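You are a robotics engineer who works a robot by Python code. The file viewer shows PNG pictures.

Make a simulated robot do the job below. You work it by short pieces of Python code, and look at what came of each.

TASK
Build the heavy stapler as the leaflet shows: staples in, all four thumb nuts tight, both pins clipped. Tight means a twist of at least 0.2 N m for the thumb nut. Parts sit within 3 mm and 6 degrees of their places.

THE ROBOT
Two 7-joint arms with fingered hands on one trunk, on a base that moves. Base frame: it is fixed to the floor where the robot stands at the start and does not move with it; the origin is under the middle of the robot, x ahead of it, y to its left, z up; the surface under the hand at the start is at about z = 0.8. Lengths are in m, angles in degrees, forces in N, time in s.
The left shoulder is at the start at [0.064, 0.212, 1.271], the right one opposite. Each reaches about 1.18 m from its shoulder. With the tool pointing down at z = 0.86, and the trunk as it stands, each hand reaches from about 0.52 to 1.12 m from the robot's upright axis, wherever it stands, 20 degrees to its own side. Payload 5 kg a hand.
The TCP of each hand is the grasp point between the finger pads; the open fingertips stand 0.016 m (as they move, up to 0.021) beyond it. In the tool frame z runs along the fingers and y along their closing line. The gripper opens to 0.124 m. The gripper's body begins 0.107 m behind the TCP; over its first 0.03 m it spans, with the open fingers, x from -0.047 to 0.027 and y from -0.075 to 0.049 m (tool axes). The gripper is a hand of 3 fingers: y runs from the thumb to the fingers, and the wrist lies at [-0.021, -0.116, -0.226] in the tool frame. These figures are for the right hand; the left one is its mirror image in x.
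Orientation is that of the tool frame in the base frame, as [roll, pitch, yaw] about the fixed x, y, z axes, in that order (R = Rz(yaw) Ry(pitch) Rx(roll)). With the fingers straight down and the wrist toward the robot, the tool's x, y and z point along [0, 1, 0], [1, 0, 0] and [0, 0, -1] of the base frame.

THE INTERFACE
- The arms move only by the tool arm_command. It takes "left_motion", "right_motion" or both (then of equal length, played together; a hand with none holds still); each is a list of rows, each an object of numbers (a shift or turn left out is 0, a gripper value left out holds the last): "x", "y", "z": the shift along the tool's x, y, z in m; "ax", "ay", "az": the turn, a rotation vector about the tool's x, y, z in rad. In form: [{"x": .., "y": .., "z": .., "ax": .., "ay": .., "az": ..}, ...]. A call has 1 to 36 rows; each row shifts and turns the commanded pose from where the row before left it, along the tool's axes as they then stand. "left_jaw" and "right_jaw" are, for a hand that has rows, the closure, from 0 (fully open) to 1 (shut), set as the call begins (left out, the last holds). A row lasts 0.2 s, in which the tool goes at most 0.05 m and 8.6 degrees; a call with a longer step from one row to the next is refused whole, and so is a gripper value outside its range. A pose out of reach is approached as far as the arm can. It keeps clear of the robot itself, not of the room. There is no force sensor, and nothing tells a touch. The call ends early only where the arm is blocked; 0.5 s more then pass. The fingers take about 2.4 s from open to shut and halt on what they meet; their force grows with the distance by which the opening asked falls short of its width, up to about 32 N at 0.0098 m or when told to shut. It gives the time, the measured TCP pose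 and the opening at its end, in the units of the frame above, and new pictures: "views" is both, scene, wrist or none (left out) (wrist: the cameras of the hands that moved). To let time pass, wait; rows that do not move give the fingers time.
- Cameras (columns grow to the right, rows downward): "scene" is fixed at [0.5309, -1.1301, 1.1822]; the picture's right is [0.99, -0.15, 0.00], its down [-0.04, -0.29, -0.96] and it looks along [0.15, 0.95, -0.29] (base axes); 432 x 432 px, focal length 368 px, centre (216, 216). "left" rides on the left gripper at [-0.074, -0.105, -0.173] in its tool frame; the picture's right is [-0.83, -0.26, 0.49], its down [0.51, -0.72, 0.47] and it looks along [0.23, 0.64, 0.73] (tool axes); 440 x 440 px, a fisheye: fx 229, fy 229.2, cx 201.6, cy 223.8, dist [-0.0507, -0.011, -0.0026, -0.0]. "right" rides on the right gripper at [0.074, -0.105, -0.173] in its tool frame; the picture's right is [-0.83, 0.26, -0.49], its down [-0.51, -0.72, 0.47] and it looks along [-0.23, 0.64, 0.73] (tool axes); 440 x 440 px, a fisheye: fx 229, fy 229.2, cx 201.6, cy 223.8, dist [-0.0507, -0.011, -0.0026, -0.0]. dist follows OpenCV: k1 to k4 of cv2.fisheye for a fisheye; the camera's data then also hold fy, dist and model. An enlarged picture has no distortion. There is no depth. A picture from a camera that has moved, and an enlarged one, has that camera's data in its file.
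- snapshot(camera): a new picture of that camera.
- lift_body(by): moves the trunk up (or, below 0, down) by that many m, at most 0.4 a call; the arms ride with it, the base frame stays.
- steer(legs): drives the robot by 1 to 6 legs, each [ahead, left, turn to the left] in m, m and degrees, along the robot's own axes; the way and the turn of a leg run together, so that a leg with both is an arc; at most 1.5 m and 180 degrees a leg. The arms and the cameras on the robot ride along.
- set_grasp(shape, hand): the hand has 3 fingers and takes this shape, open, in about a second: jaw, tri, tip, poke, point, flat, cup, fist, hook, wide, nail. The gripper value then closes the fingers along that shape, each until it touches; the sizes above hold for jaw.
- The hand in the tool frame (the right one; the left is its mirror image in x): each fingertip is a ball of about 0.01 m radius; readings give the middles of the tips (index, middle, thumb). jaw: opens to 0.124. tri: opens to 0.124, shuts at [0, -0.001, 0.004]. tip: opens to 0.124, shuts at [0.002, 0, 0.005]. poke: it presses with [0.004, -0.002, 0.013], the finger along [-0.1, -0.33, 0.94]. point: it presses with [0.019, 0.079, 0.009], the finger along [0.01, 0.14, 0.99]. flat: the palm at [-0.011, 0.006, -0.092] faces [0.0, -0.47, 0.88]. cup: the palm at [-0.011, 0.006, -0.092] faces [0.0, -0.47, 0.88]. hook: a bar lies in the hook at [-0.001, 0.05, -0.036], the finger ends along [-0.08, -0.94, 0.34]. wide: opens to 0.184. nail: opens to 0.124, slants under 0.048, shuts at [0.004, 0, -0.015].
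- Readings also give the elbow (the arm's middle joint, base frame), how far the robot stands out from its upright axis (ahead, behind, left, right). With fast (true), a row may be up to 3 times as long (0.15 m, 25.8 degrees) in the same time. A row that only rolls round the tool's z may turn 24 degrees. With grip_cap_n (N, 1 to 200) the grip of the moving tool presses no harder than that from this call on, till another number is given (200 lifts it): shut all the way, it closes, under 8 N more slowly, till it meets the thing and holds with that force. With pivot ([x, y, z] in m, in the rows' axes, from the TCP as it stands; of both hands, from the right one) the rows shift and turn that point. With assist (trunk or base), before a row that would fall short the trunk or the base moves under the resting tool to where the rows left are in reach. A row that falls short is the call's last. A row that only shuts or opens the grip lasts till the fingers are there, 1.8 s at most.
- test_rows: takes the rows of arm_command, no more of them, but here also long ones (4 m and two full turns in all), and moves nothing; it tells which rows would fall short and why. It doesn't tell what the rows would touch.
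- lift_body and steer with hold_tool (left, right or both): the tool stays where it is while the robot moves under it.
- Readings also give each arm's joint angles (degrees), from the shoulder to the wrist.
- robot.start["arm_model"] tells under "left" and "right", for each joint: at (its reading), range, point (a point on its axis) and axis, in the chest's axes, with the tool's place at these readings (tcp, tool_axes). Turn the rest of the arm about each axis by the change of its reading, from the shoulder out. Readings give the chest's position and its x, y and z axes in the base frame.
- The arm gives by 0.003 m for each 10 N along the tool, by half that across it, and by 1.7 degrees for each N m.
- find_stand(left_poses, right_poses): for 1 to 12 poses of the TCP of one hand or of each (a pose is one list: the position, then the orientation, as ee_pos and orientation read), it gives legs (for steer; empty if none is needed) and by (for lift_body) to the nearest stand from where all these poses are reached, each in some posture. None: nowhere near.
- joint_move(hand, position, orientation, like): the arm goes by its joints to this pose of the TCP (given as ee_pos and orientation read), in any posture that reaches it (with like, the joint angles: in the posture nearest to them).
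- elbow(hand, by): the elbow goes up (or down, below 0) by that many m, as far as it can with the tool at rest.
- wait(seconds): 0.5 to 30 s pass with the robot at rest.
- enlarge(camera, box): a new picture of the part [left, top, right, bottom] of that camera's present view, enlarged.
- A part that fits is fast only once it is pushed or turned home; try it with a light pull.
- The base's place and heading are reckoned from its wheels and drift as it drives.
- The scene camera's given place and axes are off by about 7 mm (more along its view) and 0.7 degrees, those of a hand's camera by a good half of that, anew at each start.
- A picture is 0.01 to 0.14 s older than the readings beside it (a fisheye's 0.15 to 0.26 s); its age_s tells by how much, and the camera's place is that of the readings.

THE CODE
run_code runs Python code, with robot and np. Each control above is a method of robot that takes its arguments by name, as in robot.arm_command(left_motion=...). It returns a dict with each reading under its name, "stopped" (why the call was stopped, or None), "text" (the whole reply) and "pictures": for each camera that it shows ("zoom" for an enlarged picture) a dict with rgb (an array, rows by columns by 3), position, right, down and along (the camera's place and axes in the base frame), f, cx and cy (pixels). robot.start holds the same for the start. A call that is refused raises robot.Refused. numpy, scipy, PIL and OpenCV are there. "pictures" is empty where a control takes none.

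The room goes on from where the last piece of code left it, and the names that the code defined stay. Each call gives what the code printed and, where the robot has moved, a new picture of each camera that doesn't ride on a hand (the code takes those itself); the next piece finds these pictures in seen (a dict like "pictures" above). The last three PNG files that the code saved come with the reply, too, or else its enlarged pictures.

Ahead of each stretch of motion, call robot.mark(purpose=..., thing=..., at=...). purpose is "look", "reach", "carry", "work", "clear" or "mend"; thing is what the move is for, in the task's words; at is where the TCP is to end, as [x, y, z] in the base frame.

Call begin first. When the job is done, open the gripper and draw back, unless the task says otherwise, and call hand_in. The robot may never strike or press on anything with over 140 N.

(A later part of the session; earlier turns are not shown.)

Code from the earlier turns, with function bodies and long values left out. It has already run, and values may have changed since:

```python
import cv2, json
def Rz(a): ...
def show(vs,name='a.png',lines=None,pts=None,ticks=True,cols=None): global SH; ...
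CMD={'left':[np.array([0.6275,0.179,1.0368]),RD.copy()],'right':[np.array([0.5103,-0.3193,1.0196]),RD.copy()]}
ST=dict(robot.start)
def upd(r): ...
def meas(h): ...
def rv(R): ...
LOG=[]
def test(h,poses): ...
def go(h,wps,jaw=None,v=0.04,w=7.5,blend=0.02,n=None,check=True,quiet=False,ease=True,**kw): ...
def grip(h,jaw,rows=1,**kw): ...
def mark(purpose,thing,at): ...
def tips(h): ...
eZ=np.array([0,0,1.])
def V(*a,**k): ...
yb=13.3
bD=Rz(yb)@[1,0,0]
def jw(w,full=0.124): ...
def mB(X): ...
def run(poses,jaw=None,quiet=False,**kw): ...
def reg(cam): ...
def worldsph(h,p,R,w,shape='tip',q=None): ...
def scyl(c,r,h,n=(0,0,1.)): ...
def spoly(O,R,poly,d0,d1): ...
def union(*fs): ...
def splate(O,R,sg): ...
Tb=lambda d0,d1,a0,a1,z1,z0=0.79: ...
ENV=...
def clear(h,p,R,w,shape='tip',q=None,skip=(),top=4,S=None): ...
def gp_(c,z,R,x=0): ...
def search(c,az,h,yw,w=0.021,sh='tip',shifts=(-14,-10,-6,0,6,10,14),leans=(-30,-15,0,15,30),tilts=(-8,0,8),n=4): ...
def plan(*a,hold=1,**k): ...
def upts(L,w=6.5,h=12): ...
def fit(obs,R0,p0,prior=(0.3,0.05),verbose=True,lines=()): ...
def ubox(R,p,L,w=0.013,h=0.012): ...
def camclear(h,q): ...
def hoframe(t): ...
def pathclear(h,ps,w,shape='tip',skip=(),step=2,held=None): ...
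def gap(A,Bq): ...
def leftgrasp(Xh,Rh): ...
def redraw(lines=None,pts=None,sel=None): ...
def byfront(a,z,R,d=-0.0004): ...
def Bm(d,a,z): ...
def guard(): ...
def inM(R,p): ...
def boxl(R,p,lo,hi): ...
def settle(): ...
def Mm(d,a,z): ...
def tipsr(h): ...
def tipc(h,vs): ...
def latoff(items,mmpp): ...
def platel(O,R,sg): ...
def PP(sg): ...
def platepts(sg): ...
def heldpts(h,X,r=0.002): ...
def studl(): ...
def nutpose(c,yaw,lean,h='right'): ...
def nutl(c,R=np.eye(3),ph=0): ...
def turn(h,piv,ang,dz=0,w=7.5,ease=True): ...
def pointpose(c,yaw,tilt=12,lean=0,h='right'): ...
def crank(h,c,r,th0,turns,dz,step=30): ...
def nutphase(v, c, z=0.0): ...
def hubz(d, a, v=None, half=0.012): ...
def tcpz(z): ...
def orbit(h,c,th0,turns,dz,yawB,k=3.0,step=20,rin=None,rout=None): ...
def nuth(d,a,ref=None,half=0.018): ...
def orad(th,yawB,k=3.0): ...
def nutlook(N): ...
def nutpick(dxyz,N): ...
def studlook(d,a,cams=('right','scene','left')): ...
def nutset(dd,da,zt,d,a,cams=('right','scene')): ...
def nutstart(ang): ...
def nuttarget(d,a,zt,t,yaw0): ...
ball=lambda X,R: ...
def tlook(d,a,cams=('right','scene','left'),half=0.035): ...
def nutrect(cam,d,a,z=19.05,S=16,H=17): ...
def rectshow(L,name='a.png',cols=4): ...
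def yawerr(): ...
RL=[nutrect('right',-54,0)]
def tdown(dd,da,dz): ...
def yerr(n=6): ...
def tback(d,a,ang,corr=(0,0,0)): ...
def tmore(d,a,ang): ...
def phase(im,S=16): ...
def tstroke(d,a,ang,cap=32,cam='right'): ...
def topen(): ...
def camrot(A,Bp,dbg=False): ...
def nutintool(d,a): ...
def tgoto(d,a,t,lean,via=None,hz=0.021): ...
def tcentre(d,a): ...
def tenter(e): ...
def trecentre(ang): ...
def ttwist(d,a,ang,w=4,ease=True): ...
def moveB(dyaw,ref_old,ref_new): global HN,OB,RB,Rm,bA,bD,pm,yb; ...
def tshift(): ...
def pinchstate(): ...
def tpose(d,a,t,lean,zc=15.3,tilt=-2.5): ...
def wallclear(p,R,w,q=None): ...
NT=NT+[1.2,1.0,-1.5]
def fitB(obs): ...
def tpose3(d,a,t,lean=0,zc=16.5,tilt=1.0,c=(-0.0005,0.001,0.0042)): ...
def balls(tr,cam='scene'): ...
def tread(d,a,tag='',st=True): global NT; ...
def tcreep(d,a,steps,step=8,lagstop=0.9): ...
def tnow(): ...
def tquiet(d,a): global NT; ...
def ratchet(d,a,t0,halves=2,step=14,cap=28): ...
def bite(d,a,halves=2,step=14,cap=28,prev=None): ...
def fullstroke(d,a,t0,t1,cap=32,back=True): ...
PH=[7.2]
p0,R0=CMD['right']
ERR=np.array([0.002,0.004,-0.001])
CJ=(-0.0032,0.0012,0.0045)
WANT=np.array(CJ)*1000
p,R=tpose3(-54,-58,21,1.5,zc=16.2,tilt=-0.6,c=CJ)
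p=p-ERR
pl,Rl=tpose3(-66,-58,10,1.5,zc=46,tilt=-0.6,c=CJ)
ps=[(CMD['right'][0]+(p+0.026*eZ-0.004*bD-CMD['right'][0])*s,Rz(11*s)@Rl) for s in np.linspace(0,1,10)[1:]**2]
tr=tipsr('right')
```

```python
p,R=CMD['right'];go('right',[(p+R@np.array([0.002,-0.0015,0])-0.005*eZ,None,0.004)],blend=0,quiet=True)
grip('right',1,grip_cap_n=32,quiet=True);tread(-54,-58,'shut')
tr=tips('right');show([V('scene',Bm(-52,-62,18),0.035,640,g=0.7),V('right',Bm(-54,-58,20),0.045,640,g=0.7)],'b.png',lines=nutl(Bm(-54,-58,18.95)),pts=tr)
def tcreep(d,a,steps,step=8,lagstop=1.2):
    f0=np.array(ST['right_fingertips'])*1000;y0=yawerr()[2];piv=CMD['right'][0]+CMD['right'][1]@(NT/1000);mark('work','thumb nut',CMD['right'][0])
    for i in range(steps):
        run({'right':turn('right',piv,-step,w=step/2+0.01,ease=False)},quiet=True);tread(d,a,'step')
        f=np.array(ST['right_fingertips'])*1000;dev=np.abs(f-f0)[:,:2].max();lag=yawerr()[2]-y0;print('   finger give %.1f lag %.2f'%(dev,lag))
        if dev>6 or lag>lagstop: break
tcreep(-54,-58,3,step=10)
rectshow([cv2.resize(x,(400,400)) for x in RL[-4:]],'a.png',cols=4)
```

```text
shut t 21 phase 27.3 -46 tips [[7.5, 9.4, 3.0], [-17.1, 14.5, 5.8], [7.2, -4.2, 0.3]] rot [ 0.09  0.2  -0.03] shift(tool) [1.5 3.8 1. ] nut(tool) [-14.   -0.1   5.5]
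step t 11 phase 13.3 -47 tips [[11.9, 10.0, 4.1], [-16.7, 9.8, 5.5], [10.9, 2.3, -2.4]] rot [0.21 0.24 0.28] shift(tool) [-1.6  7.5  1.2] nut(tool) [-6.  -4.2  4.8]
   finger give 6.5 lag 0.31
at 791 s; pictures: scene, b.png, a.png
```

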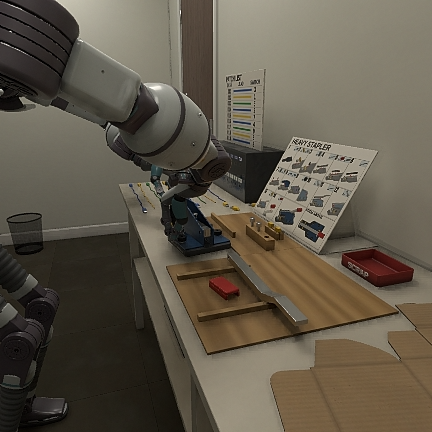

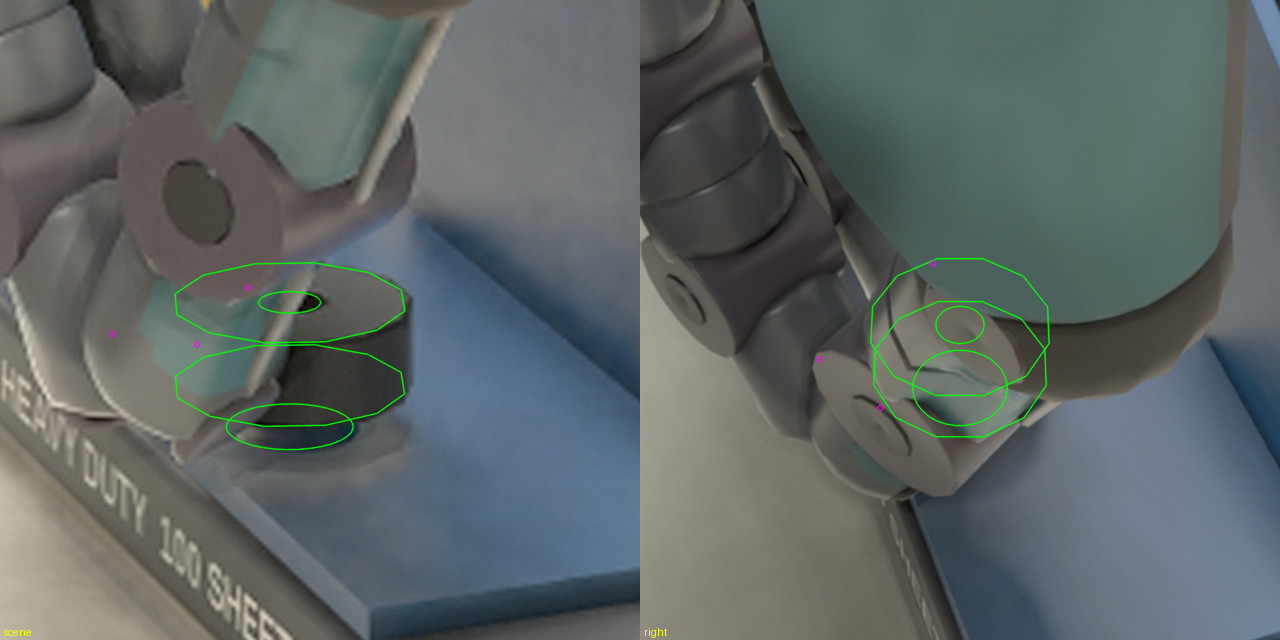

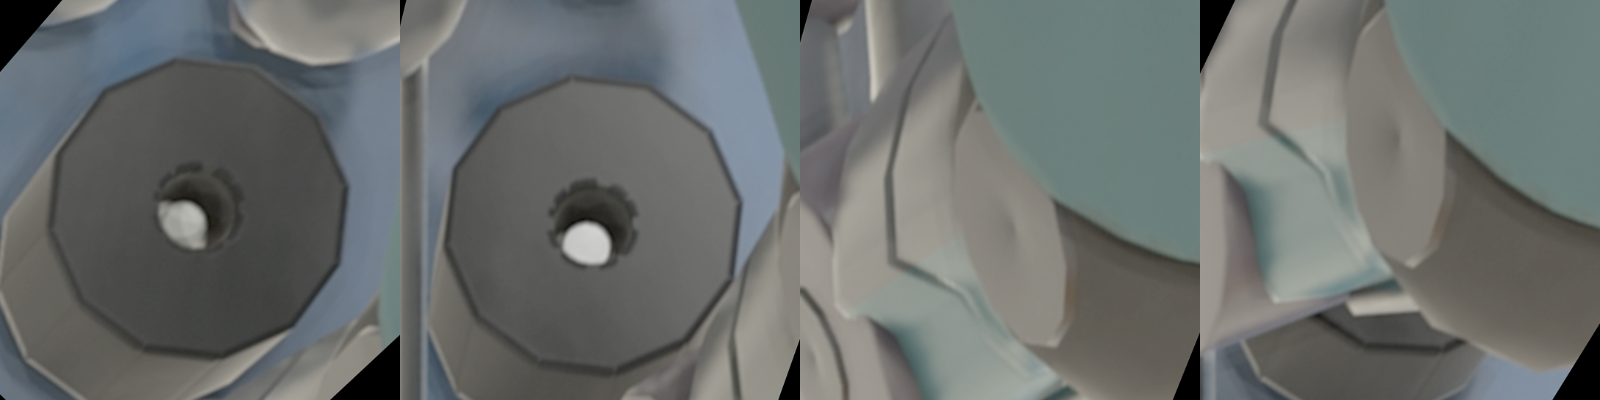

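```python
mark('mend','thumb nut',CMD['right'][0]+0.03*eZ)
grip('right',jw(0.038),quiet=True)
pl,Rl=tpose3(-66,-40,10,1.5,zc=48,tilt=-0.6,c=CJ);p0=CMD['right'][0]
go('right',[(p0+0.02*eZ,None,0.012),(pl,Rl,0.02)],blend=0.004,quiet=True)
settle();reg('right');print(ST['left_gripper_width'],meas('left')[0]-CMD['left'][0])
show([V('scene',Bm(-54,-45,15),0.045,640),V('scene',Bm(60,-75,5),0.045,640),V('right',Bm(-50,-50,20),0.07,640)],'a.png',lines=nutl(Bm(-54,-58,19.05))+nutl(Bm(-54,0,18.8))+nutl(Bm(54.2,-58,19.05)))
print(phase(nutrect('right',-54,-58)),phase(nutrect('left',-54,-58)),phase(nutrect('scene',-54,-58)))
```

```text
right leaf pts 26 true-cmd mm [2.3 5.9 1.5] deg [ 0.27 -0.24  0.05]
0.0332 [-0.0006 -0.0001  0.0006]
(np.float64(14.5), array([  4.,   9., 196.]), -90) (np.float64(17.0), array([-18., -19., 196.]), -56) (np.float64(12.8), array([  7.,  24., 204.]), -93)
at 794 s; pictures: scene, a.png
```

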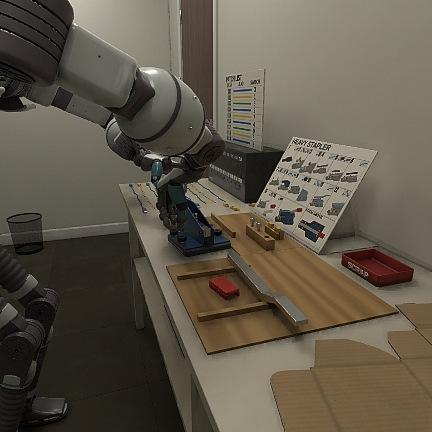

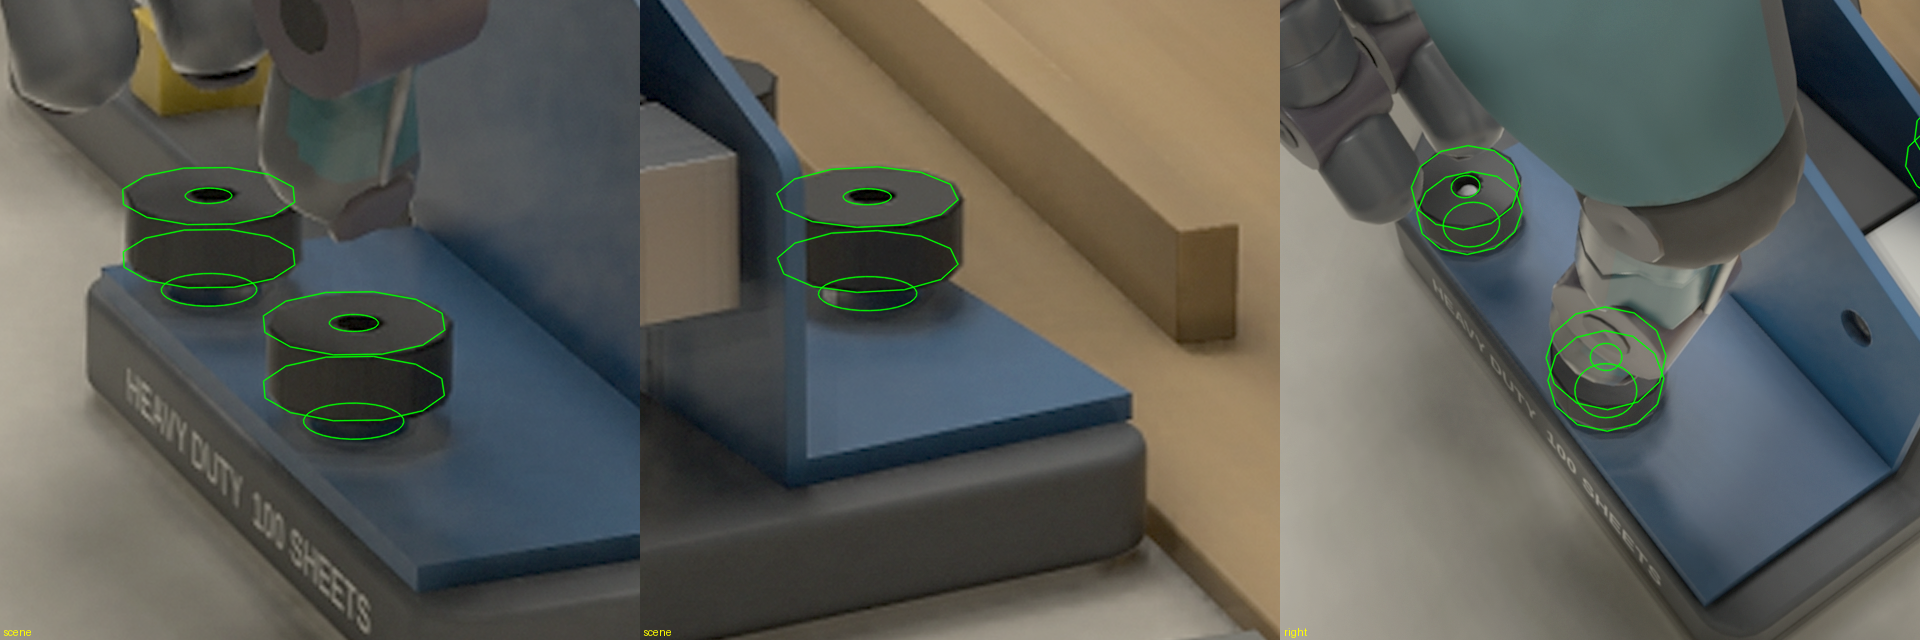

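```python
moveB(0.15,(0,-58,0),(0.6,-58,0))
CT=(0.0,0.0008,0.0046);WANT=np.array(CT)*1000;ERR=np.array([0.002,0.005,-0.0003])
p,R=tpose3(-54,-58,22,0.5,zc=16.2,tilt=-0.5,c=CT);p=p-ERR
mark('reach','thumb nut',p)
upd(robot.set_grasp(shape='tri',hand='right'));p0,R0=CMD['right']
ps=[(p0+(p+0.026*eZ-0.004*bD-p0)*s,Rz(12*s)@R0) for s in np.linspace(0,1,10)[1:]**2]
run({'right':ps},{'right':jw(0.036)},grip_cap_n=32,quiet=True)
go('right',[(p+0.018*eZ,R,0.008),(p+0.005*eZ,R,0.008)],blend=0.002,quiet=True)
def thover(d,a,cams=('scene','right')):
    tread(d,a,'open');reg('right');tr=tipsr('right');print([mB(x) for x in tr],[mB(x) for x in tips('right')])
    show([V(c,Bm(d,a-2,18),0.04,800,g=0.7) for c in cams],'a.png',lines=nutl(Bm(d,a,18.95))+balls(tr),pts=tr)
thover(-54,-58)
```

```text
open t 22 phase 13.8 -140 tips [[12.3, 28.0, 5.2], [-12.1, 27.9, 5.6], [0.5, -29.3, 3.2]] rot [ 0.28 -0.02 -0.18] shift(tool) [-5.6  2.5  2.3] nut(tool) [ 0.6 -0.7  8.9]
right leaf pts 16 true-cmd mm [ 2.6  5.9 -1.2] deg [ 0.12  0.01 -0.11]
[array([-74.7, -36.7,  19.9]), array([-52. , -27.7,  19.7]), array([-42.4, -85.5,  21.4])] [array([-74.7, -36.9,  18.8]), array([-52.1, -27.9,  18.7]), array([-42.5, -85.7,  20.3])]
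at 799 s; pictures: scene, a.png
```

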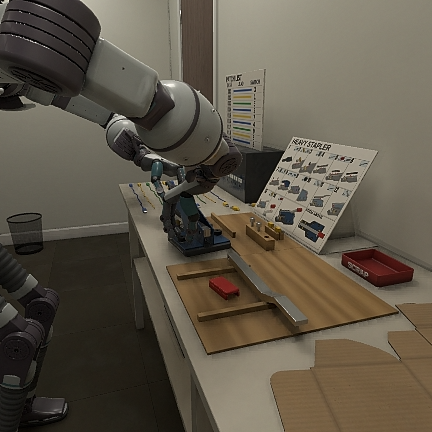

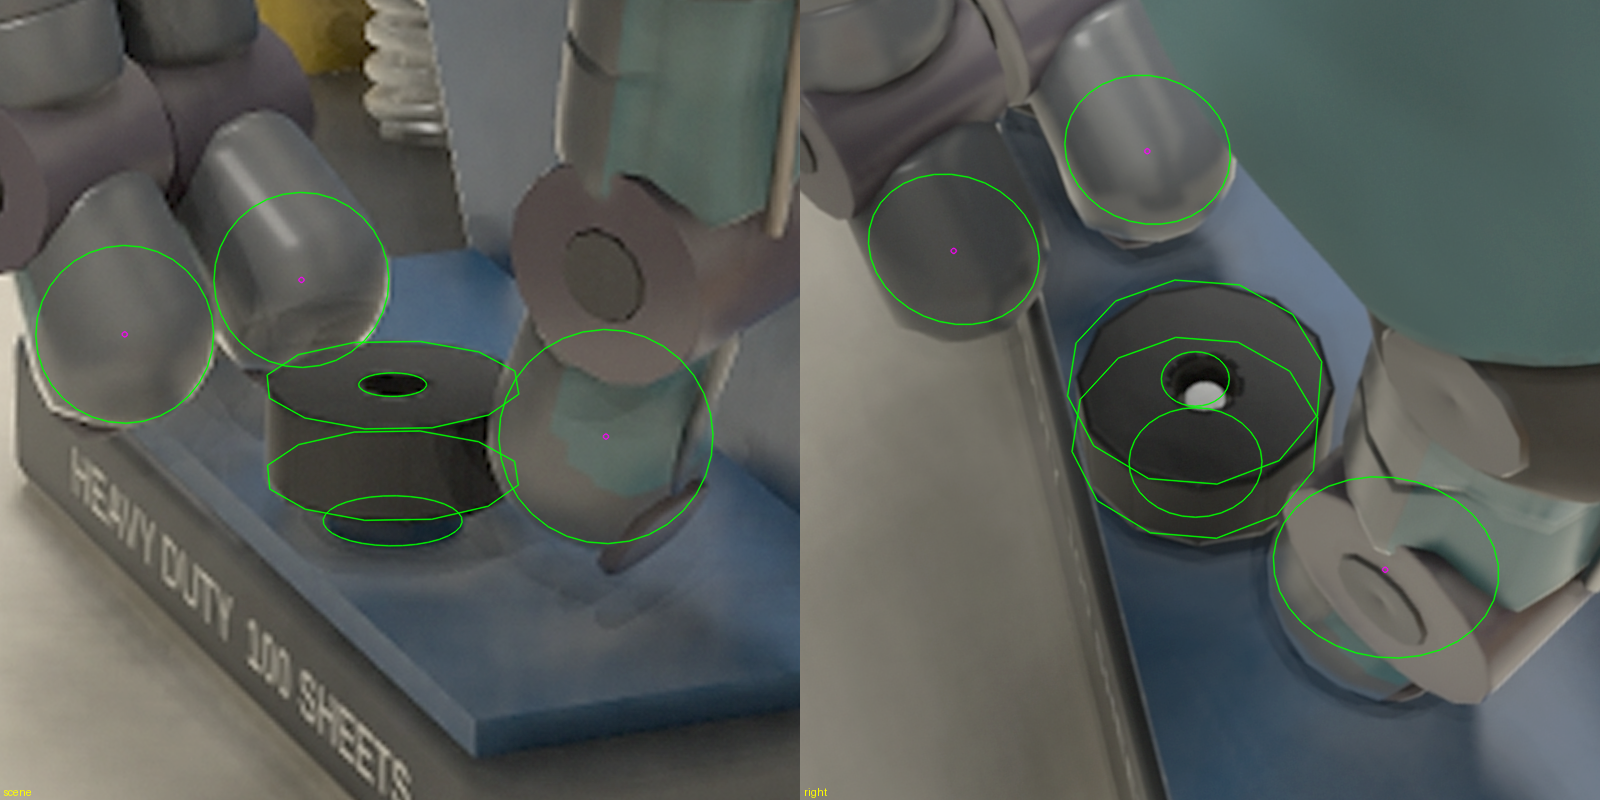

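```python
def roll(angs,**kw):
    r=upd(robot.arm_command(right_motion=[{'az':float(np.radians(a))} for a in angs],**kw))
    CMD['right']=[CMD['right'][0],CMD['right'][1]@Rz(sum(angs))]
    if r['stopped']: print('STOPPED',r['stopped'])
    return r
def brisk(d,a,angs,cap=32,ph0=None):
    grip('right',1,grip_cap_n=cap,quiet=True);f0=np.array(ST['right_fingertips'])*1000;y0=yawerr()[2];t0=ST['t']
    print('shut',f0.round(1).tolist(),'yaw',y0)
    if abs(f0[2][0])>3.5 or f0[2][1]>-14: print('bad grip');return
    mark('work','thumb nut',CMD['right'][0]);r=roll(angs,views='wrist');f=np.array(ST['right_fingertips'])*1000
    print('twisted dt %.1f'%(ST['t']-t0),'give',(f-f0).round(1).tolist(),'yaw',yawerr(),'shift',((meas('right')[0]-CMD['right'][0])@CMD['right'][1]*1000).round(1))
    A=r['pictures']['right'];A2=robot.snapshot(camera='right')['pictures']['right']
    grip('right',jw(0.034),quiet=True);ph=tquiet(d,a);Bp=robot.snapshot(camera='right')['pictures']['right']
    print('open yaw',yawerr(),'spring-back',camrot(A,Bp)[:2],camrot(A2,Bp)[:2],'phase',ph0,'->',ph,'nut(tool)',NT.round(1));PH[0]=ph
p,R=CMD['right'];go('right',[(p+R@np.array([0.0004,-0.0013,0])-0.004*eZ,None,0.004)],blend=0,quiet=True)
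brisk(-54,-58,[15,14],ph0=13.8)
rectshow([cv2.resize(x,(400,400)) for x in RL[-2:]],'a.png',cols=4)
```

```text
shut [[13.3, 16.1, 4.3], [-13.1, 18.0, 3.8], [1.4, -18.5, 2.8]] yaw -0.18
twisted dt 0.9 give [[-0.5, -3.0, -0.1], [1.6, 0.1, 2.2], [-7.7, 1.5, -0.9]] yaw [0.17 0.24 0.12] shift [-1.8  3.3  1.4]
open yaw [ 0.24 -0.06 -0.08] spring-back (array([ 0.37, -0.04, -0.71]), array([ 1.4,  0.6, -0.1])) (array([ 0.36, -0.04, -0.72]), array([ 1.4,  0.5, -0.1])) phase 13.8 -> 11.0 nut(tool) [1.4 1.3 5.4]
at 805 s; pictures: scene, a.png
```

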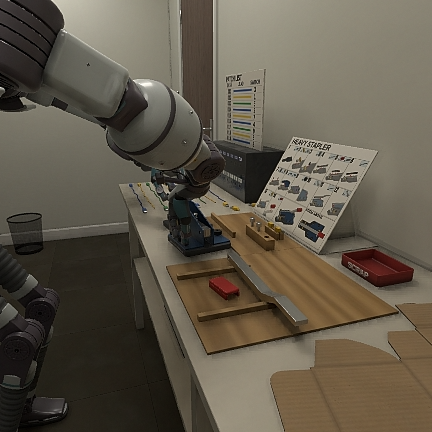

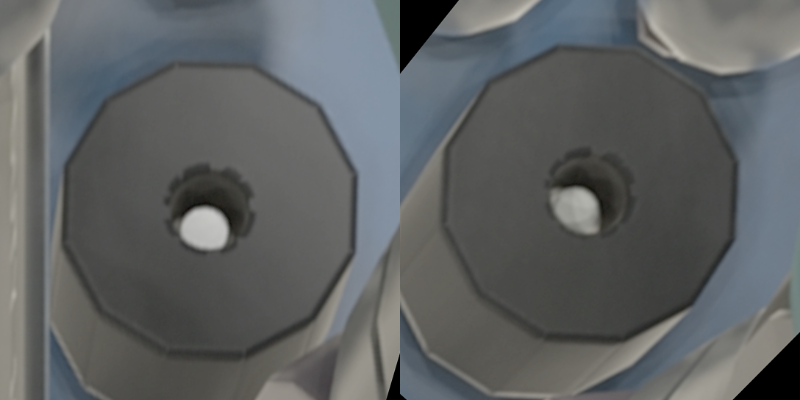

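```python
def toback(t0):
    p,R=CMD['right'];piv=p+R@NT/1000;ps=turn('right',piv,t0-tnow(),w=8.4);n=len(ps);e=(NT-WANT)*[0.8,0.7,0.6]/1000
    run({'right':[(q+Q@e*(i+1)/n,Q) for i,(q,Q) in enumerate(ps)]},quiet=True)
def longstroke(d,a,t1,py=5.0,cap=32,w=8.4,opn=0.031):
    ph0=PH[0];grip('right',1,grip_cap_n=cap,quiet=True);f0=np.array(ST['right_fingertips'])*1000;y0=yawerr()[2];t0=tnow()
    print('shut',f0.round(1).tolist(),'yaw',y0)
    if abs(f0[2][0])<3.5 and f0[2][1]<-14:
        mark('work','thumb nut',CMD['right'][0]);piv=CMD['right'][0]+CMD['right'][1]@np.array([0,py/1000,0.0045])
        run({'right':turn('right',piv,t1-t0,w=w,ease=False)},quiet=True)
    else: print('bad grip')
    php=tquiet(d,a);nt=NT.copy();f=np.array(ST['right_fingertips'])*1000;y1=yawerr();A=robot.snapshot(camera='right')['pictures']['right']
    grip('right',jw(opn),quiet=True);ph=tquiet(d,a);sb=camrot(A,robot.snapshot(camera='right')['pictures']['right']);PH[0]=ph
    print('hand %.0f nut %.1f'%(t0-t1,(ph0-ph+3)%30-3),'| phases',ph0,php,ph,'| give',(f-f0).round(1).tolist(),'| yaw',y1,yawerr(),'spring-back',sb[:2],'| nut(tool)',nt.round(1),NT.round(1))
    rectshow([cv2.resize(x,(400,400)) for x in RL[-3:]],'a.png',cols=4)
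toback(28)
longstroke(-54,-58,-11)
```

```text
shut [[11.8, 9.3, 3.6], [-12.5, 14.5, 5.0], [1.3, -15.1, 2.9]] yaw -0.28
hand 39 nut -2.2 | phases 11.0 11.7 13.2 | give [[0.3, 0.2, 1.9], [1.5, -1.4, -0.4], [5.1, 13.5, -2.9]] | yaw [0.13 0.62 0.72] [ 0.23 -0.07  0.02] spring-back (array([ 0.14, -0.5 , -0.61]), array([ 6.3, -3.6, -1. ])) | nut(tool) [-9.4 -2.2  3.5] [-4.1  1.5  4.4]
at 812 s; pictures: scene, a.png
```

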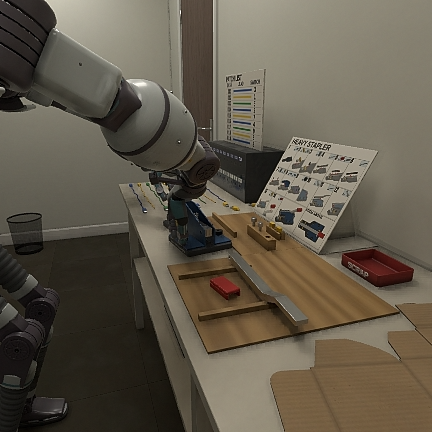

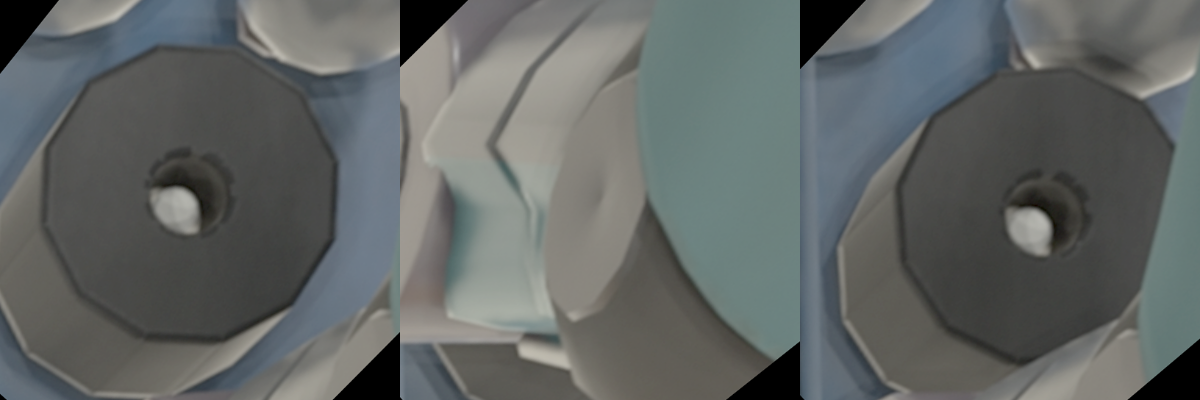

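```python
thover(-54,-58);print(nuth(54.2,-58)[1:])
tr=tipsr('right')
show([V('scene',Bm(-54,-60,14),0.035,640,g=0.7),V('left',Bm(-54,-45,14),0.04,640,g=0.7),V('scene',Bm(60,-75,5),0.045,640)],'b.png',lines=nutl(Bm(-54,-58,18.95))+nutl(Bm(54.2,-58,18.95))+balls(tr),pts=tr)
```

```text
open t -11 phase 15.5 -74 tips [[13.1, 24.7, 5.3], [-12.9, 25.8, 5.8], [0.4, -27.9, 2.5]] rot [ 0.23 -0.07  0.02] shift(tool) [-2.4  4.2  1.8] nut(tool) [-4.2  1.4  4.4]
right leaf pts 6 true-cmd mm [ 2.4  6.  -1.2] deg [ 0.21 -0.05  0.02]
[array([-64.9, -32.3,  15.4]), array([-39.2, -36.1,  15. ]), array([-62.5, -86.4,  17.4])] [array([-66. , -33.5,  14.9]), array([-40.2, -37.3,  14.5]), array([-63.5, -87.6,  16.9])]
(18.85, 20.5)
at 812 s; pictures: scene, a.png, b.png
```

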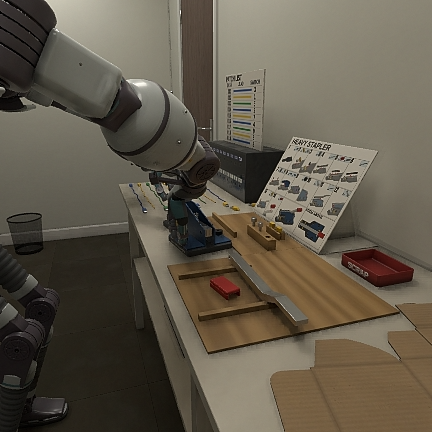

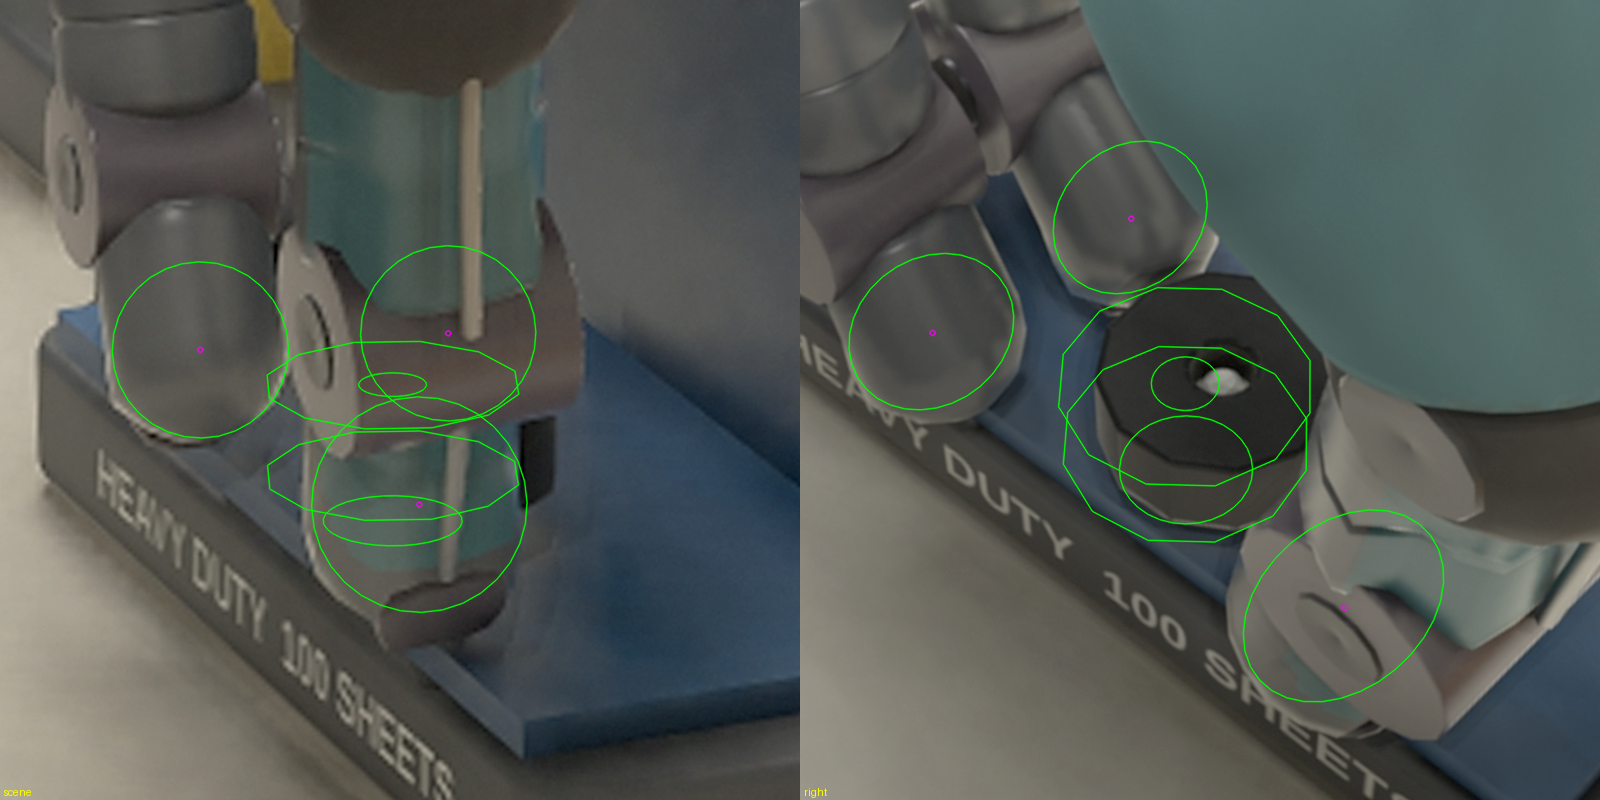

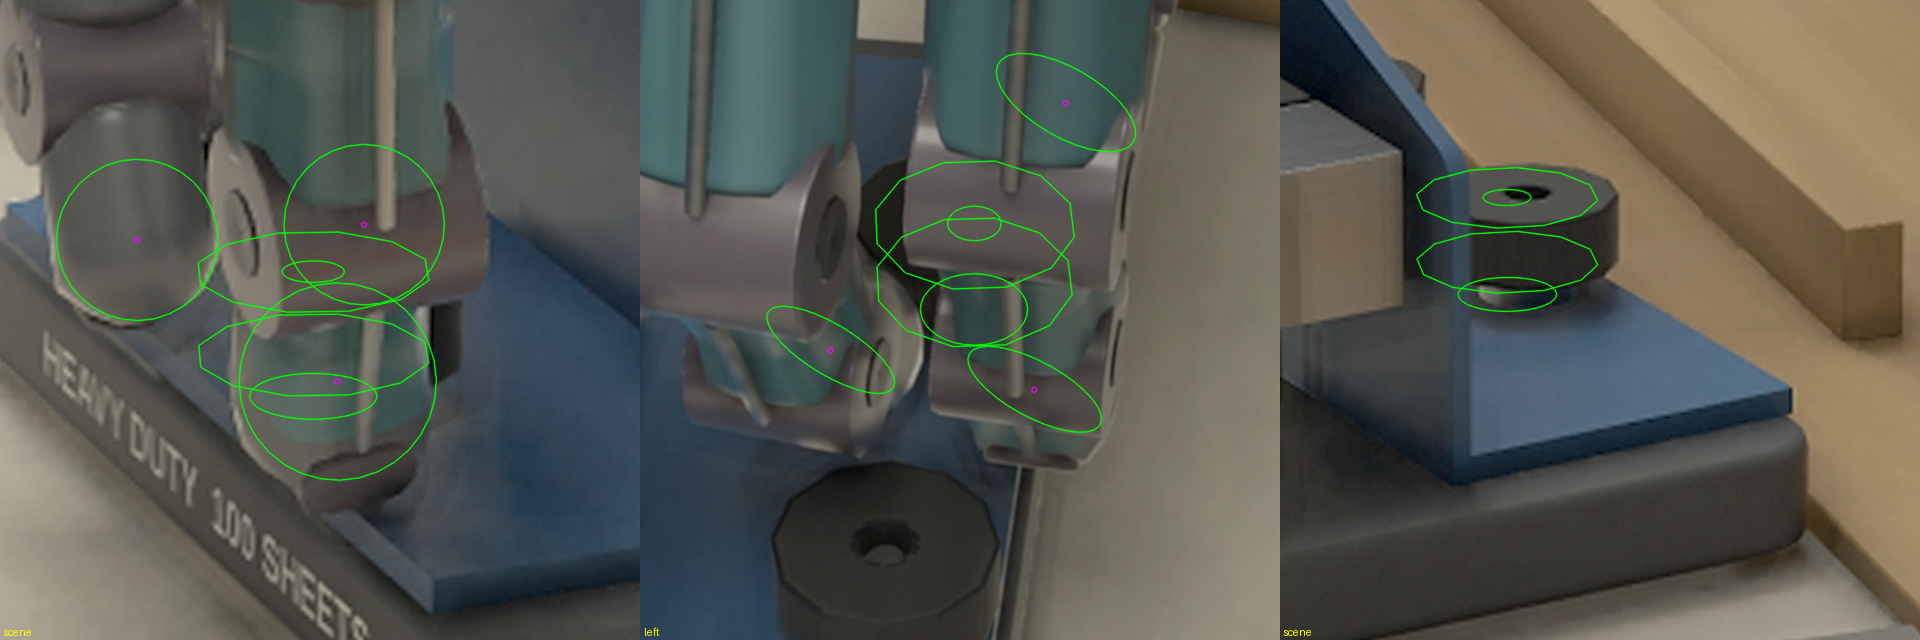

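```python
rows=[]
Lr=[(i,x) for i,x in enumerate(LOG) if x[0]=='right']
for (i0,a),(i1,b),(i2,c) in zip(Lr[:-2],Lr[1:-1],Lr[2:]):
    turn_=np.degrees(rv(b[2]@a[2].T));still=np.linalg.norm(c[1]-b[1])<1e-6 and np.linalg.norm(rv(c[2]@b[2].T))<1e-6
    if abs(turn_[2])>4 and np.linalg.norm(turn_[:2])<1.5 and still:
        e=[np.degrees(rv(x[4]@x[2].T))[2] for x in(a,b,c)]
        print(i1,'turn %.0f'%turn_[2],'yaw err before/after/next',np.round(e,2),'at',b[1].round(3))
```

```text
119 turn -10 yaw err before/after/next [-0.2 -0.2 -0.2] at [ 0.797 -0.059  0.835]
181 turn -65 yaw err before/after/next [-0.14 -0.14 -0.07] at [ 0.554 -0.206  0.842]
209 turn -48 yaw err before/after/next [-0.17 -0.46 -0.26] at [ 0.542 -0.152  0.843]
217 turn -48 yaw err before/after/next [-0.21 -0.05 -0.17] at [ 0.646 -0.13   0.844]
225 turn -48 yaw err before/after/next [-0.21 -0.19 -0.19] at [ 0.661 -0.184  0.844]
240 turn -50 yaw err before/after/next [-0.42 -0.09 -0.14] at [ 0.539 -0.153  0.841]
242 turn 30 yaw err before/after/next [-0.14 -0.12 -0.06] at [ 0.537 -0.154  0.84 ]
245 turn -15 yaw err before/after/next [ 0.26  0.24 -0.04] at [ 0.539 -0.154  0.84 ]
247 turn 57 yaw err before/after/next [-0.04 -0.12 -0.07] at [ 0.539 -0.155  0.84 ]
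249 turn -50 yaw err before/after/next [-0.07  0.26 -0.14] at [ 0.539 -0.154  0.84 ]
251 turn 40 yaw err before/after/next [-0.14 -0.04 -0.14] at [ 0.536 -0.155  0.841]
255 turn -6 yaw err before/after/next [0.24 0.58 0.16] at [ 0.537 -0.154  0.841]
258 turn -20 yaw err before/after/next [0.01 0.03 0.04] at [ 0.537 -0.154  0.841]
263 turn -45 yaw err before/after/next [-0.04 -0.27 -0.36] at [ 0.551 -0.21   0.84 ]
268 turn -12 yaw err before/after/next [ 0.04  0.29 -0.01] at [ 0.551 -0.212  0.837]
288 turn -8 yaw err before/after/next [ 0.37  0.07 -0.23] at [ 0.574 -0.213  0.841]
290 turn 27 yaw err before/after/next [-0.23 -0.12 -0.22] at [ 0.573 -0.214  0.841]
294 turn -7 yaw err before/after/next [ 0.08  0.38 -0.02] at [ 0.572 -0.214  0.841]
296 turn 30 yaw err before/after/next [-0.02 -0.32 -0.32] at [ 0.573 -0.213  0.84 ]
298 turn -31 yaw err before/after/next [-0.32  0.18 -0.12] at [ 0.572 -0.213  0.84 ]
305 turn -10 yaw err before/after/next [-0.23  0.37 -0.13] at [ 0.568 -0.215  0.84 ]
313 turn 35 yaw err before/after/next [-0.08 -0.18 -0.28] at [ 0.573 -0.213  0.84 ]
315 turn -39 yaw err before/after/next [-0.28  0.72  0.02] at [ 0.57  -0.215  0.84 ]
at 812 s; pictures: none, as the robot has not moved
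```

```python
fb=fitB([((54.2,-58,19.0),(1527,192)),((-66.3,-110.2,4.2),(432,580)),((66.8,-110.1,4.2),(1792,386)),((-66,14.7,4.2),(7,205))])
moveB(*fb);print(OB,yb)
p0,R0=CMD['right'];ERR=np.array([0.0,0.0005,-0.0018])
p,R=tpose3(54.2,-58,16,-1.5,zc=16.2,tilt=-0.5,c=CT);p=p-ERR
wps=[(p0+0.02*eZ,None,0.012),tpose3(-58,-62,4,0,zc=105,c=CT),tpose3(58,-62,10,-1,zc=105,c=CT),(p+0.022*eZ,R,0.03),(p+0.006*eZ,R,0.008)]
ps=plan('right',wps,0.04,7.5,0.02,None);_=pathclear('right',ps,0.034,shape='jaw',step=1);print(test('right',ps))
def wallclear(p,R,w,shape='jaw'):
    S=worldsph('right',p+R@np.array([0.002,0,0]),R,w,shape);S=S[(S[:,2]-S[:,3]>Bm(0,0,12)[2])]
    return round(1000*float(min((ENV[k](S[:,:3])-S[:,3]).min() for k in('plateA','plateB'))),1)
for a in(-58,0):
  for ln in(0,-2,-4): print(a,ln,[(t,wallclear(*tpose3(54.2,a,t,ln,c=CT),0.022)) for t in(25,20,15,10,-10,-20,-25,-30,-35)])
```

```text
turn 1.29 shift [ 3.7 -0.3] res [[-0.0, 0.4], [0.4, -0.1], [-0.5, -0.3], [0.1, 0.1]]
[ 0.6088 -0.134   0.8183] 20.36903162774365
right 14 rows; ik err 0.0 end q [ 95.  43. -84.  83. 115. -81. -91.] cam 13 [('nutA', (-1.1, 0)), ('plateB', (5.1, 11)), ('nutD', (5.5, 12)), ('nutC', (7.1, 12))]
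True
-58 0 [(25, -3.3), (20, -0.3), (15, 3.0), (10, 6.4), (-10, 10.6), (-20, 10.2), (-25, 7.1), (-30, 4.2), (-35, 1.5)]
-58 -2 [(25, -1.5), (20, 1.7), (15, 5.0), (10, 8.5), (-10, 10.9), (-20, 10.9), (-25, 8.4), (-30, 5.5), (-35, 2.7)]
-58 -4 [(25, -0.0), (20, 3.2), (15, 6.7), (10, 9.6), (-10, 10.7), (-20, 11.3), (-25, 9.5), (-30, 6.7), (-35, 3.9)]
0 0 [(25, -3.7), (20, -0.7), (15, 2.5), (10, 5.9), (-10, 12.8), (-20, 7.5), (-25, 4.2), (-30, 1.0), (-35, -1.9)]
0 -2 [(25, -1.5), (20, 1.6), (15, 4.9), (10, 8.4), (-10, 12.6), (-20, 9.3), (-25, 6.0), (-30, 2.7), (-35, -0.3)]
0 -4 [(25, -0.0), (20, 3.2), (15, 6.7), (10, 10.2), (-10, 12.2), (-20, 11.2), (-25, 7.7), (-30, 4.4), (-35, 1.3)]
at 812 s; pictures: scene
```

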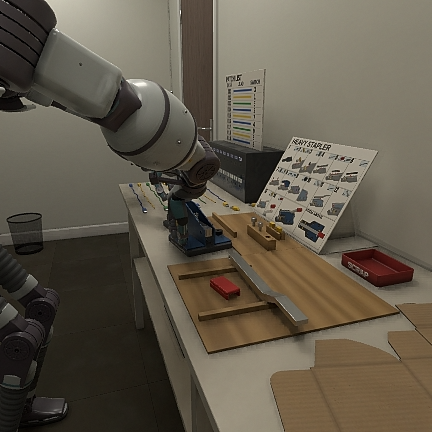

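```python
p,R=tpose3(54.2,-58,13,-1.5,zc=16.2,tilt=-0.5,c=CT);p=p-ERR
wps=[(p0+0.02*eZ,None,0.012),tpose3(-58,-62,4,0,zc=105,c=CT),tpose3(58,-62,8,-1,zc=105,c=CT),(p+0.022*eZ,R,0.03),(p+0.006*eZ,R,0.008)]
mark('reach','thumb nut',p)
go('right',wps,jaw=jw(0.035),blend=0.02,grip_cap_n=27)
thover(54.2,-58)
```

```text
right t=815.0 cmd [ 0.6804 -0.1707  0.8468] meas-cmd mm [ 2.8  4.3 -0.7] deg [ 0.    0.   -0.37] w 0.0347 q [113.5, 40.6, -113.4, 83.5, 133.2, -66.7, -97.1]
open t 13 phase 27.1 -143 tips [[13.2, 26.9, 4.1], [-13.1, 26.9, 4.9], [-0.4, -27.9, 2.7]] rot [ 0.    0.   -0.47] shift(tool) [-4.5  2.1  0.3] nut(tool) [ 5.  -2.5 12. ]
right leaf pts 19 true-cmd mm [ 2.3  2.3 -0.7] deg [-0.09  0.14 -0.35]
[array([ 38.4, -34.6,  24.4]), array([ 64. , -28.8,  22.9]), array([ 63.7, -85.1,  24.9])] [array([ 39.4, -32.8,  24.6]), array([ 65. , -27.1,  23.1]), array([ 64.6, -83.4,  25.2])]
at 815 s; pictures: scene, a.png
```

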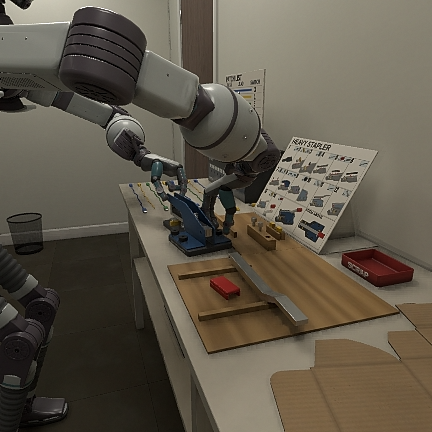

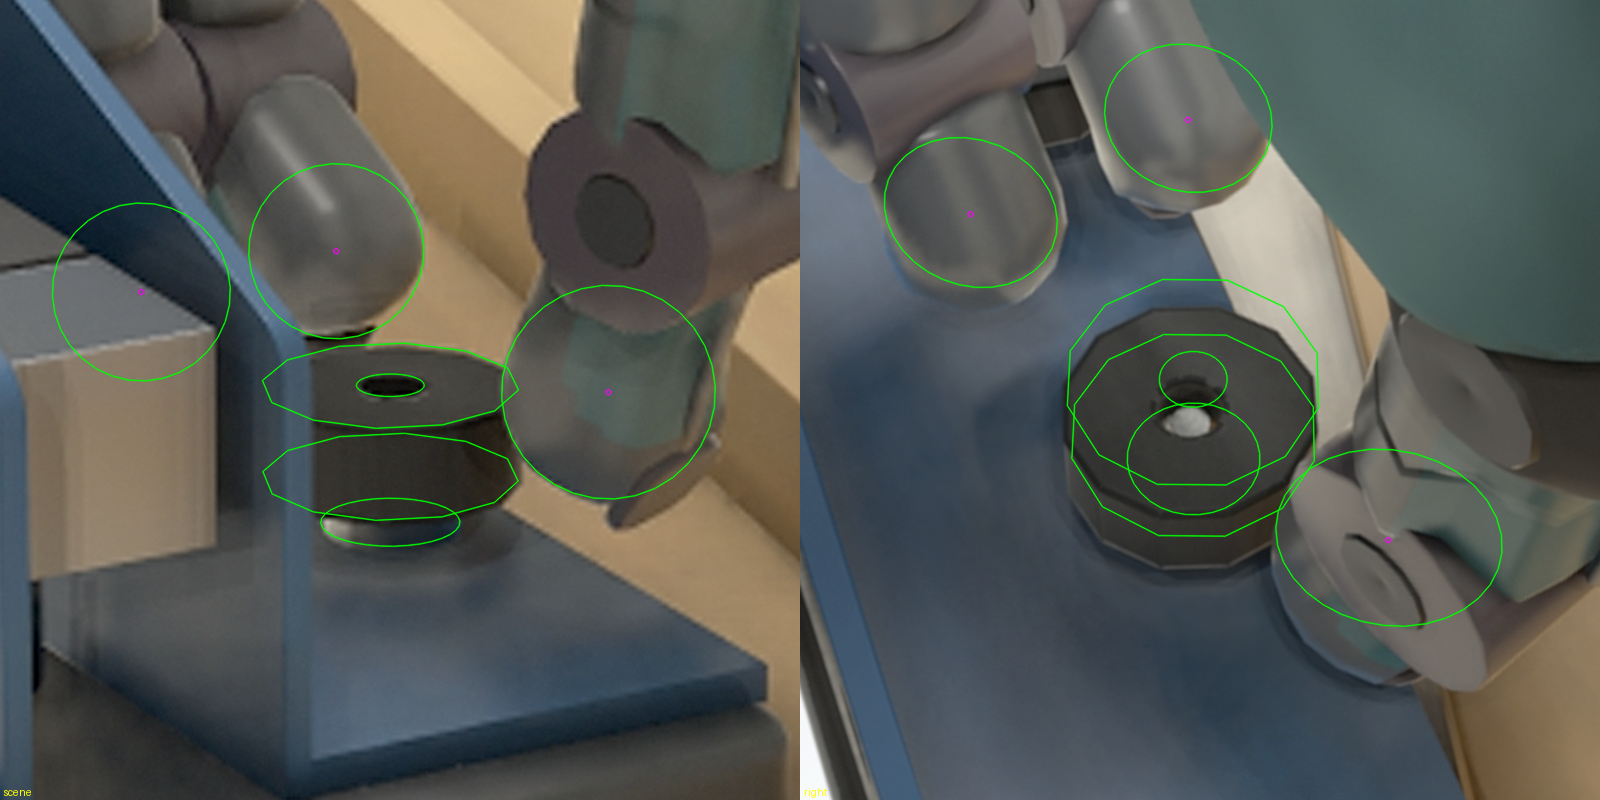

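```python
WANT=np.array([0.4,0.8,5.2])
p,R=CMD['right'];e=R@np.array([4.6,-3.0,0])/1000;e[2]=0
go('right',[(p+e-0.002*eZ,None,0.005),(p+e-0.007*eZ,None,0.004)],blend=0.0005,quiet=True)
thover(54.2,-58)
```

```text
open t 13 phase 27.0 -141 tips [[13.2, 26.9, 4.1], [-13.1, 26.9, 4.9], [-0.4, -27.9, 2.7]] rot [ 0.31  0.08 -0.18] shift(tool) [-5.   2.1 -0.5] nut(tool) [0.8 0.3 6.4]
right leaf pts 17 true-cmd mm [2.1 5.5 0.8] deg [ 0.21  0.1  -0.3 ]
[array([ 35.5, -35.4,  18.9]), array([ 61.2, -29.6,  17.5]), array([ 60.9, -85.9,  19.3])] [array([ 36. , -36.7,  18.5]), array([ 61.6, -30.9,  17.1]), array([ 61.4, -87.1,  18.8])]
at 817 s; pictures: scene, a.png
```

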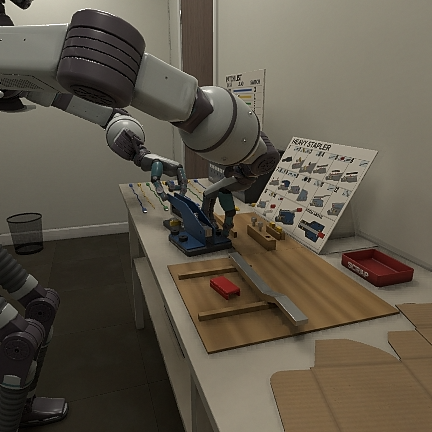

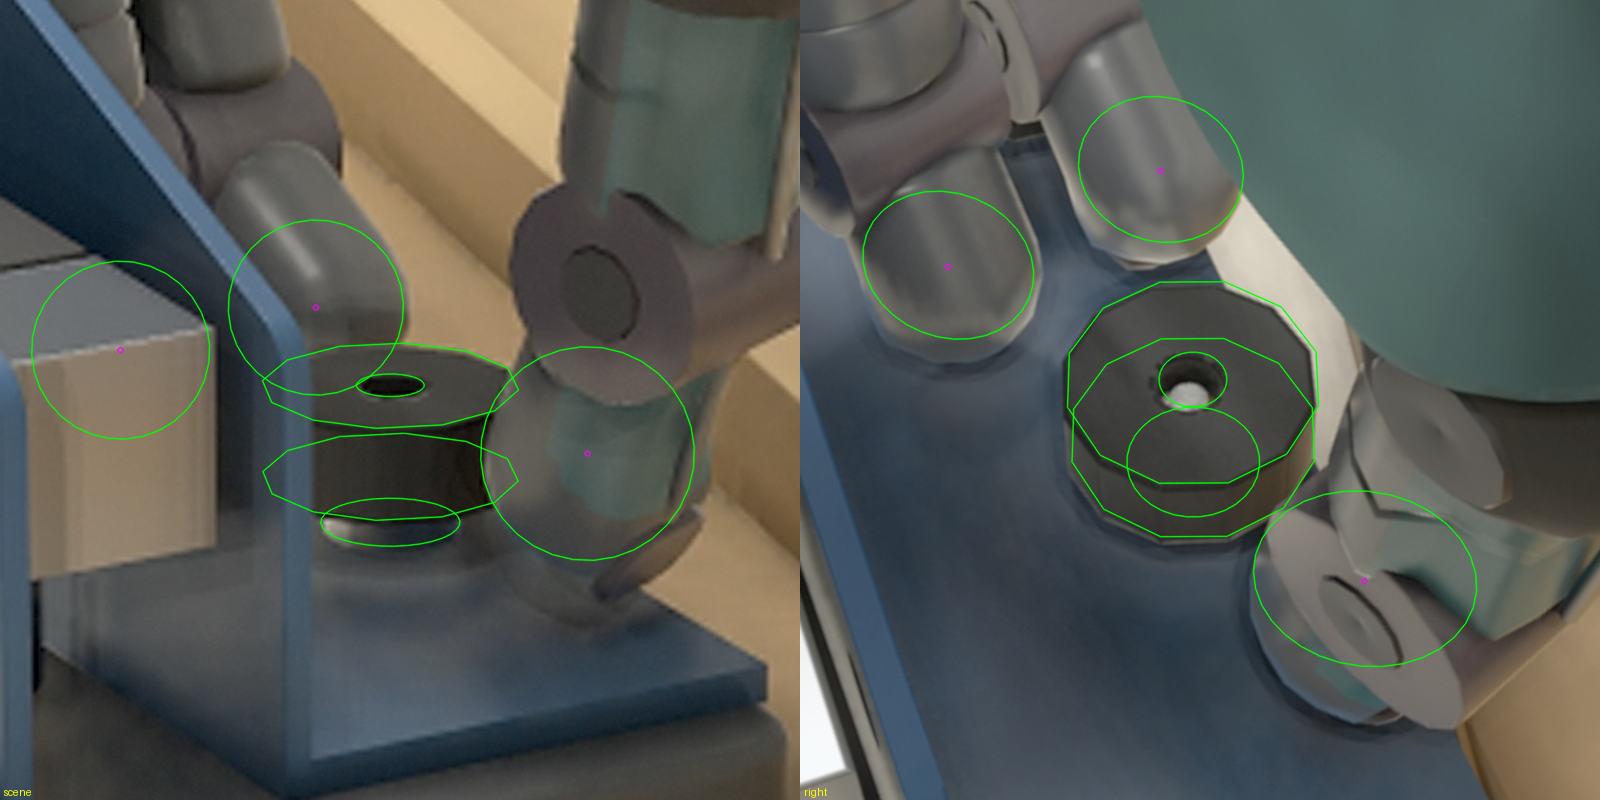

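```python
def tsteps(d,a,t1,step=10,cap=27,lagstop=0.75):
    ph0=PH[0];grip('right',1,grip_cap_n=cap,quiet=True);f0=np.array(ST['right_fingertips'])*1000
    print('shut t %.0f'%tnow(),f0.round(1).tolist(),'yaw',yawerr()[2])
    ok=abs(f0[2][0])<3.0 and f0[2][1]<-15.5 and min(f0[0][1],f0[1][1])>12.5
    piv=CMD['right'][0]+CMD['right'][1]@np.array([0,0.001,0.0045]);mark('work','thumb nut',CMD['right'][0]);n=int(round((tnow()-t1)/step));st=(tnow()-t1)/n;php=ph0
    for i in range(n if ok else 0):
        run({'right':turn('right',piv,-st,w=st/2+0.01,ease=False)},quiet=True);ph=tquiet(d,a);f=np.array(ST['right_fingertips'])*1000
        print('  t %.0f'%tnow(),'nut +%.1f'%((php-ph+8)%30-8),'phase',ph,'give',(f-f0)[:,:2].round(1).tolist(),'yaw',yawerr()[2],'nut(tool)',NT.round(1));php=ph
        if np.abs(f-f0)[:,:2].max()>6 or (f-f0)[2][0]>2.5 or yawerr()[2]>lagstop: break
    A=robot.snapshot(camera='right')['pictures']['right']
    grip('right',jw(0.033),quiet=True);ph=tquiet(d,a);sb=camrot(A,robot.snapshot(camera='right')['pictures']['right']);PH[0]=ph
    print('open: phase',ph0,'->',ph,'yaw',yawerr()[2],'spring-back',sb[:2],'nut(tool)',NT.round(1))
    rectshow([cv2.resize(x,(320,320)) for x in RL[-6:]],'a.png',cols=6)
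PH[0]=27.0
tsteps(54.2,-58,-29)
```

```text
shut t 13 [[13.1, 14.8, 5.9], [-12.8, 15.0, 3.8], [0.0, -18.8, 3.4]] yaw -0.27
  t 2 nut +-1.0 phase 28.0 give [[-1.1, -0.9], [0.1, -0.3], [-1.9, -0.3]] yaw -0.18 nut(tool) [ 0.2 -0.3  4.9]
  t -8 nut +8.6 phase 19.4 give [[-1.5, -1.4], [0.1, -0.3], [-1.9, -0.3]] yaw 0.22 nut(tool) [ 0.1 -0.2  4.7]
  t -19 nut +13.5 phase 5.9 give [[-1.4, -0.9], [0.1, -0.3], [-0.8, -0.6]] yaw 0.22 nut(tool) [-0.1  0.4  5.7]
  t -29 nut +10.0 phase 25.9 give [[-0.4, -0.6], [-0.2, -0.2], [-0.8, -0.6]] yaw 0.21 nut(tool) [-0.1  0.5  5.3]
open: phase 27.0 -> 24.9 yaw -0.19 spring-back (array([-0.05,  0.05, -0.2 ]), array([-0.9,  1.1,  0.3])) nut(tool) [-0.9  0.2  5.6]
at 826 s; pictures: scene, a.png
```

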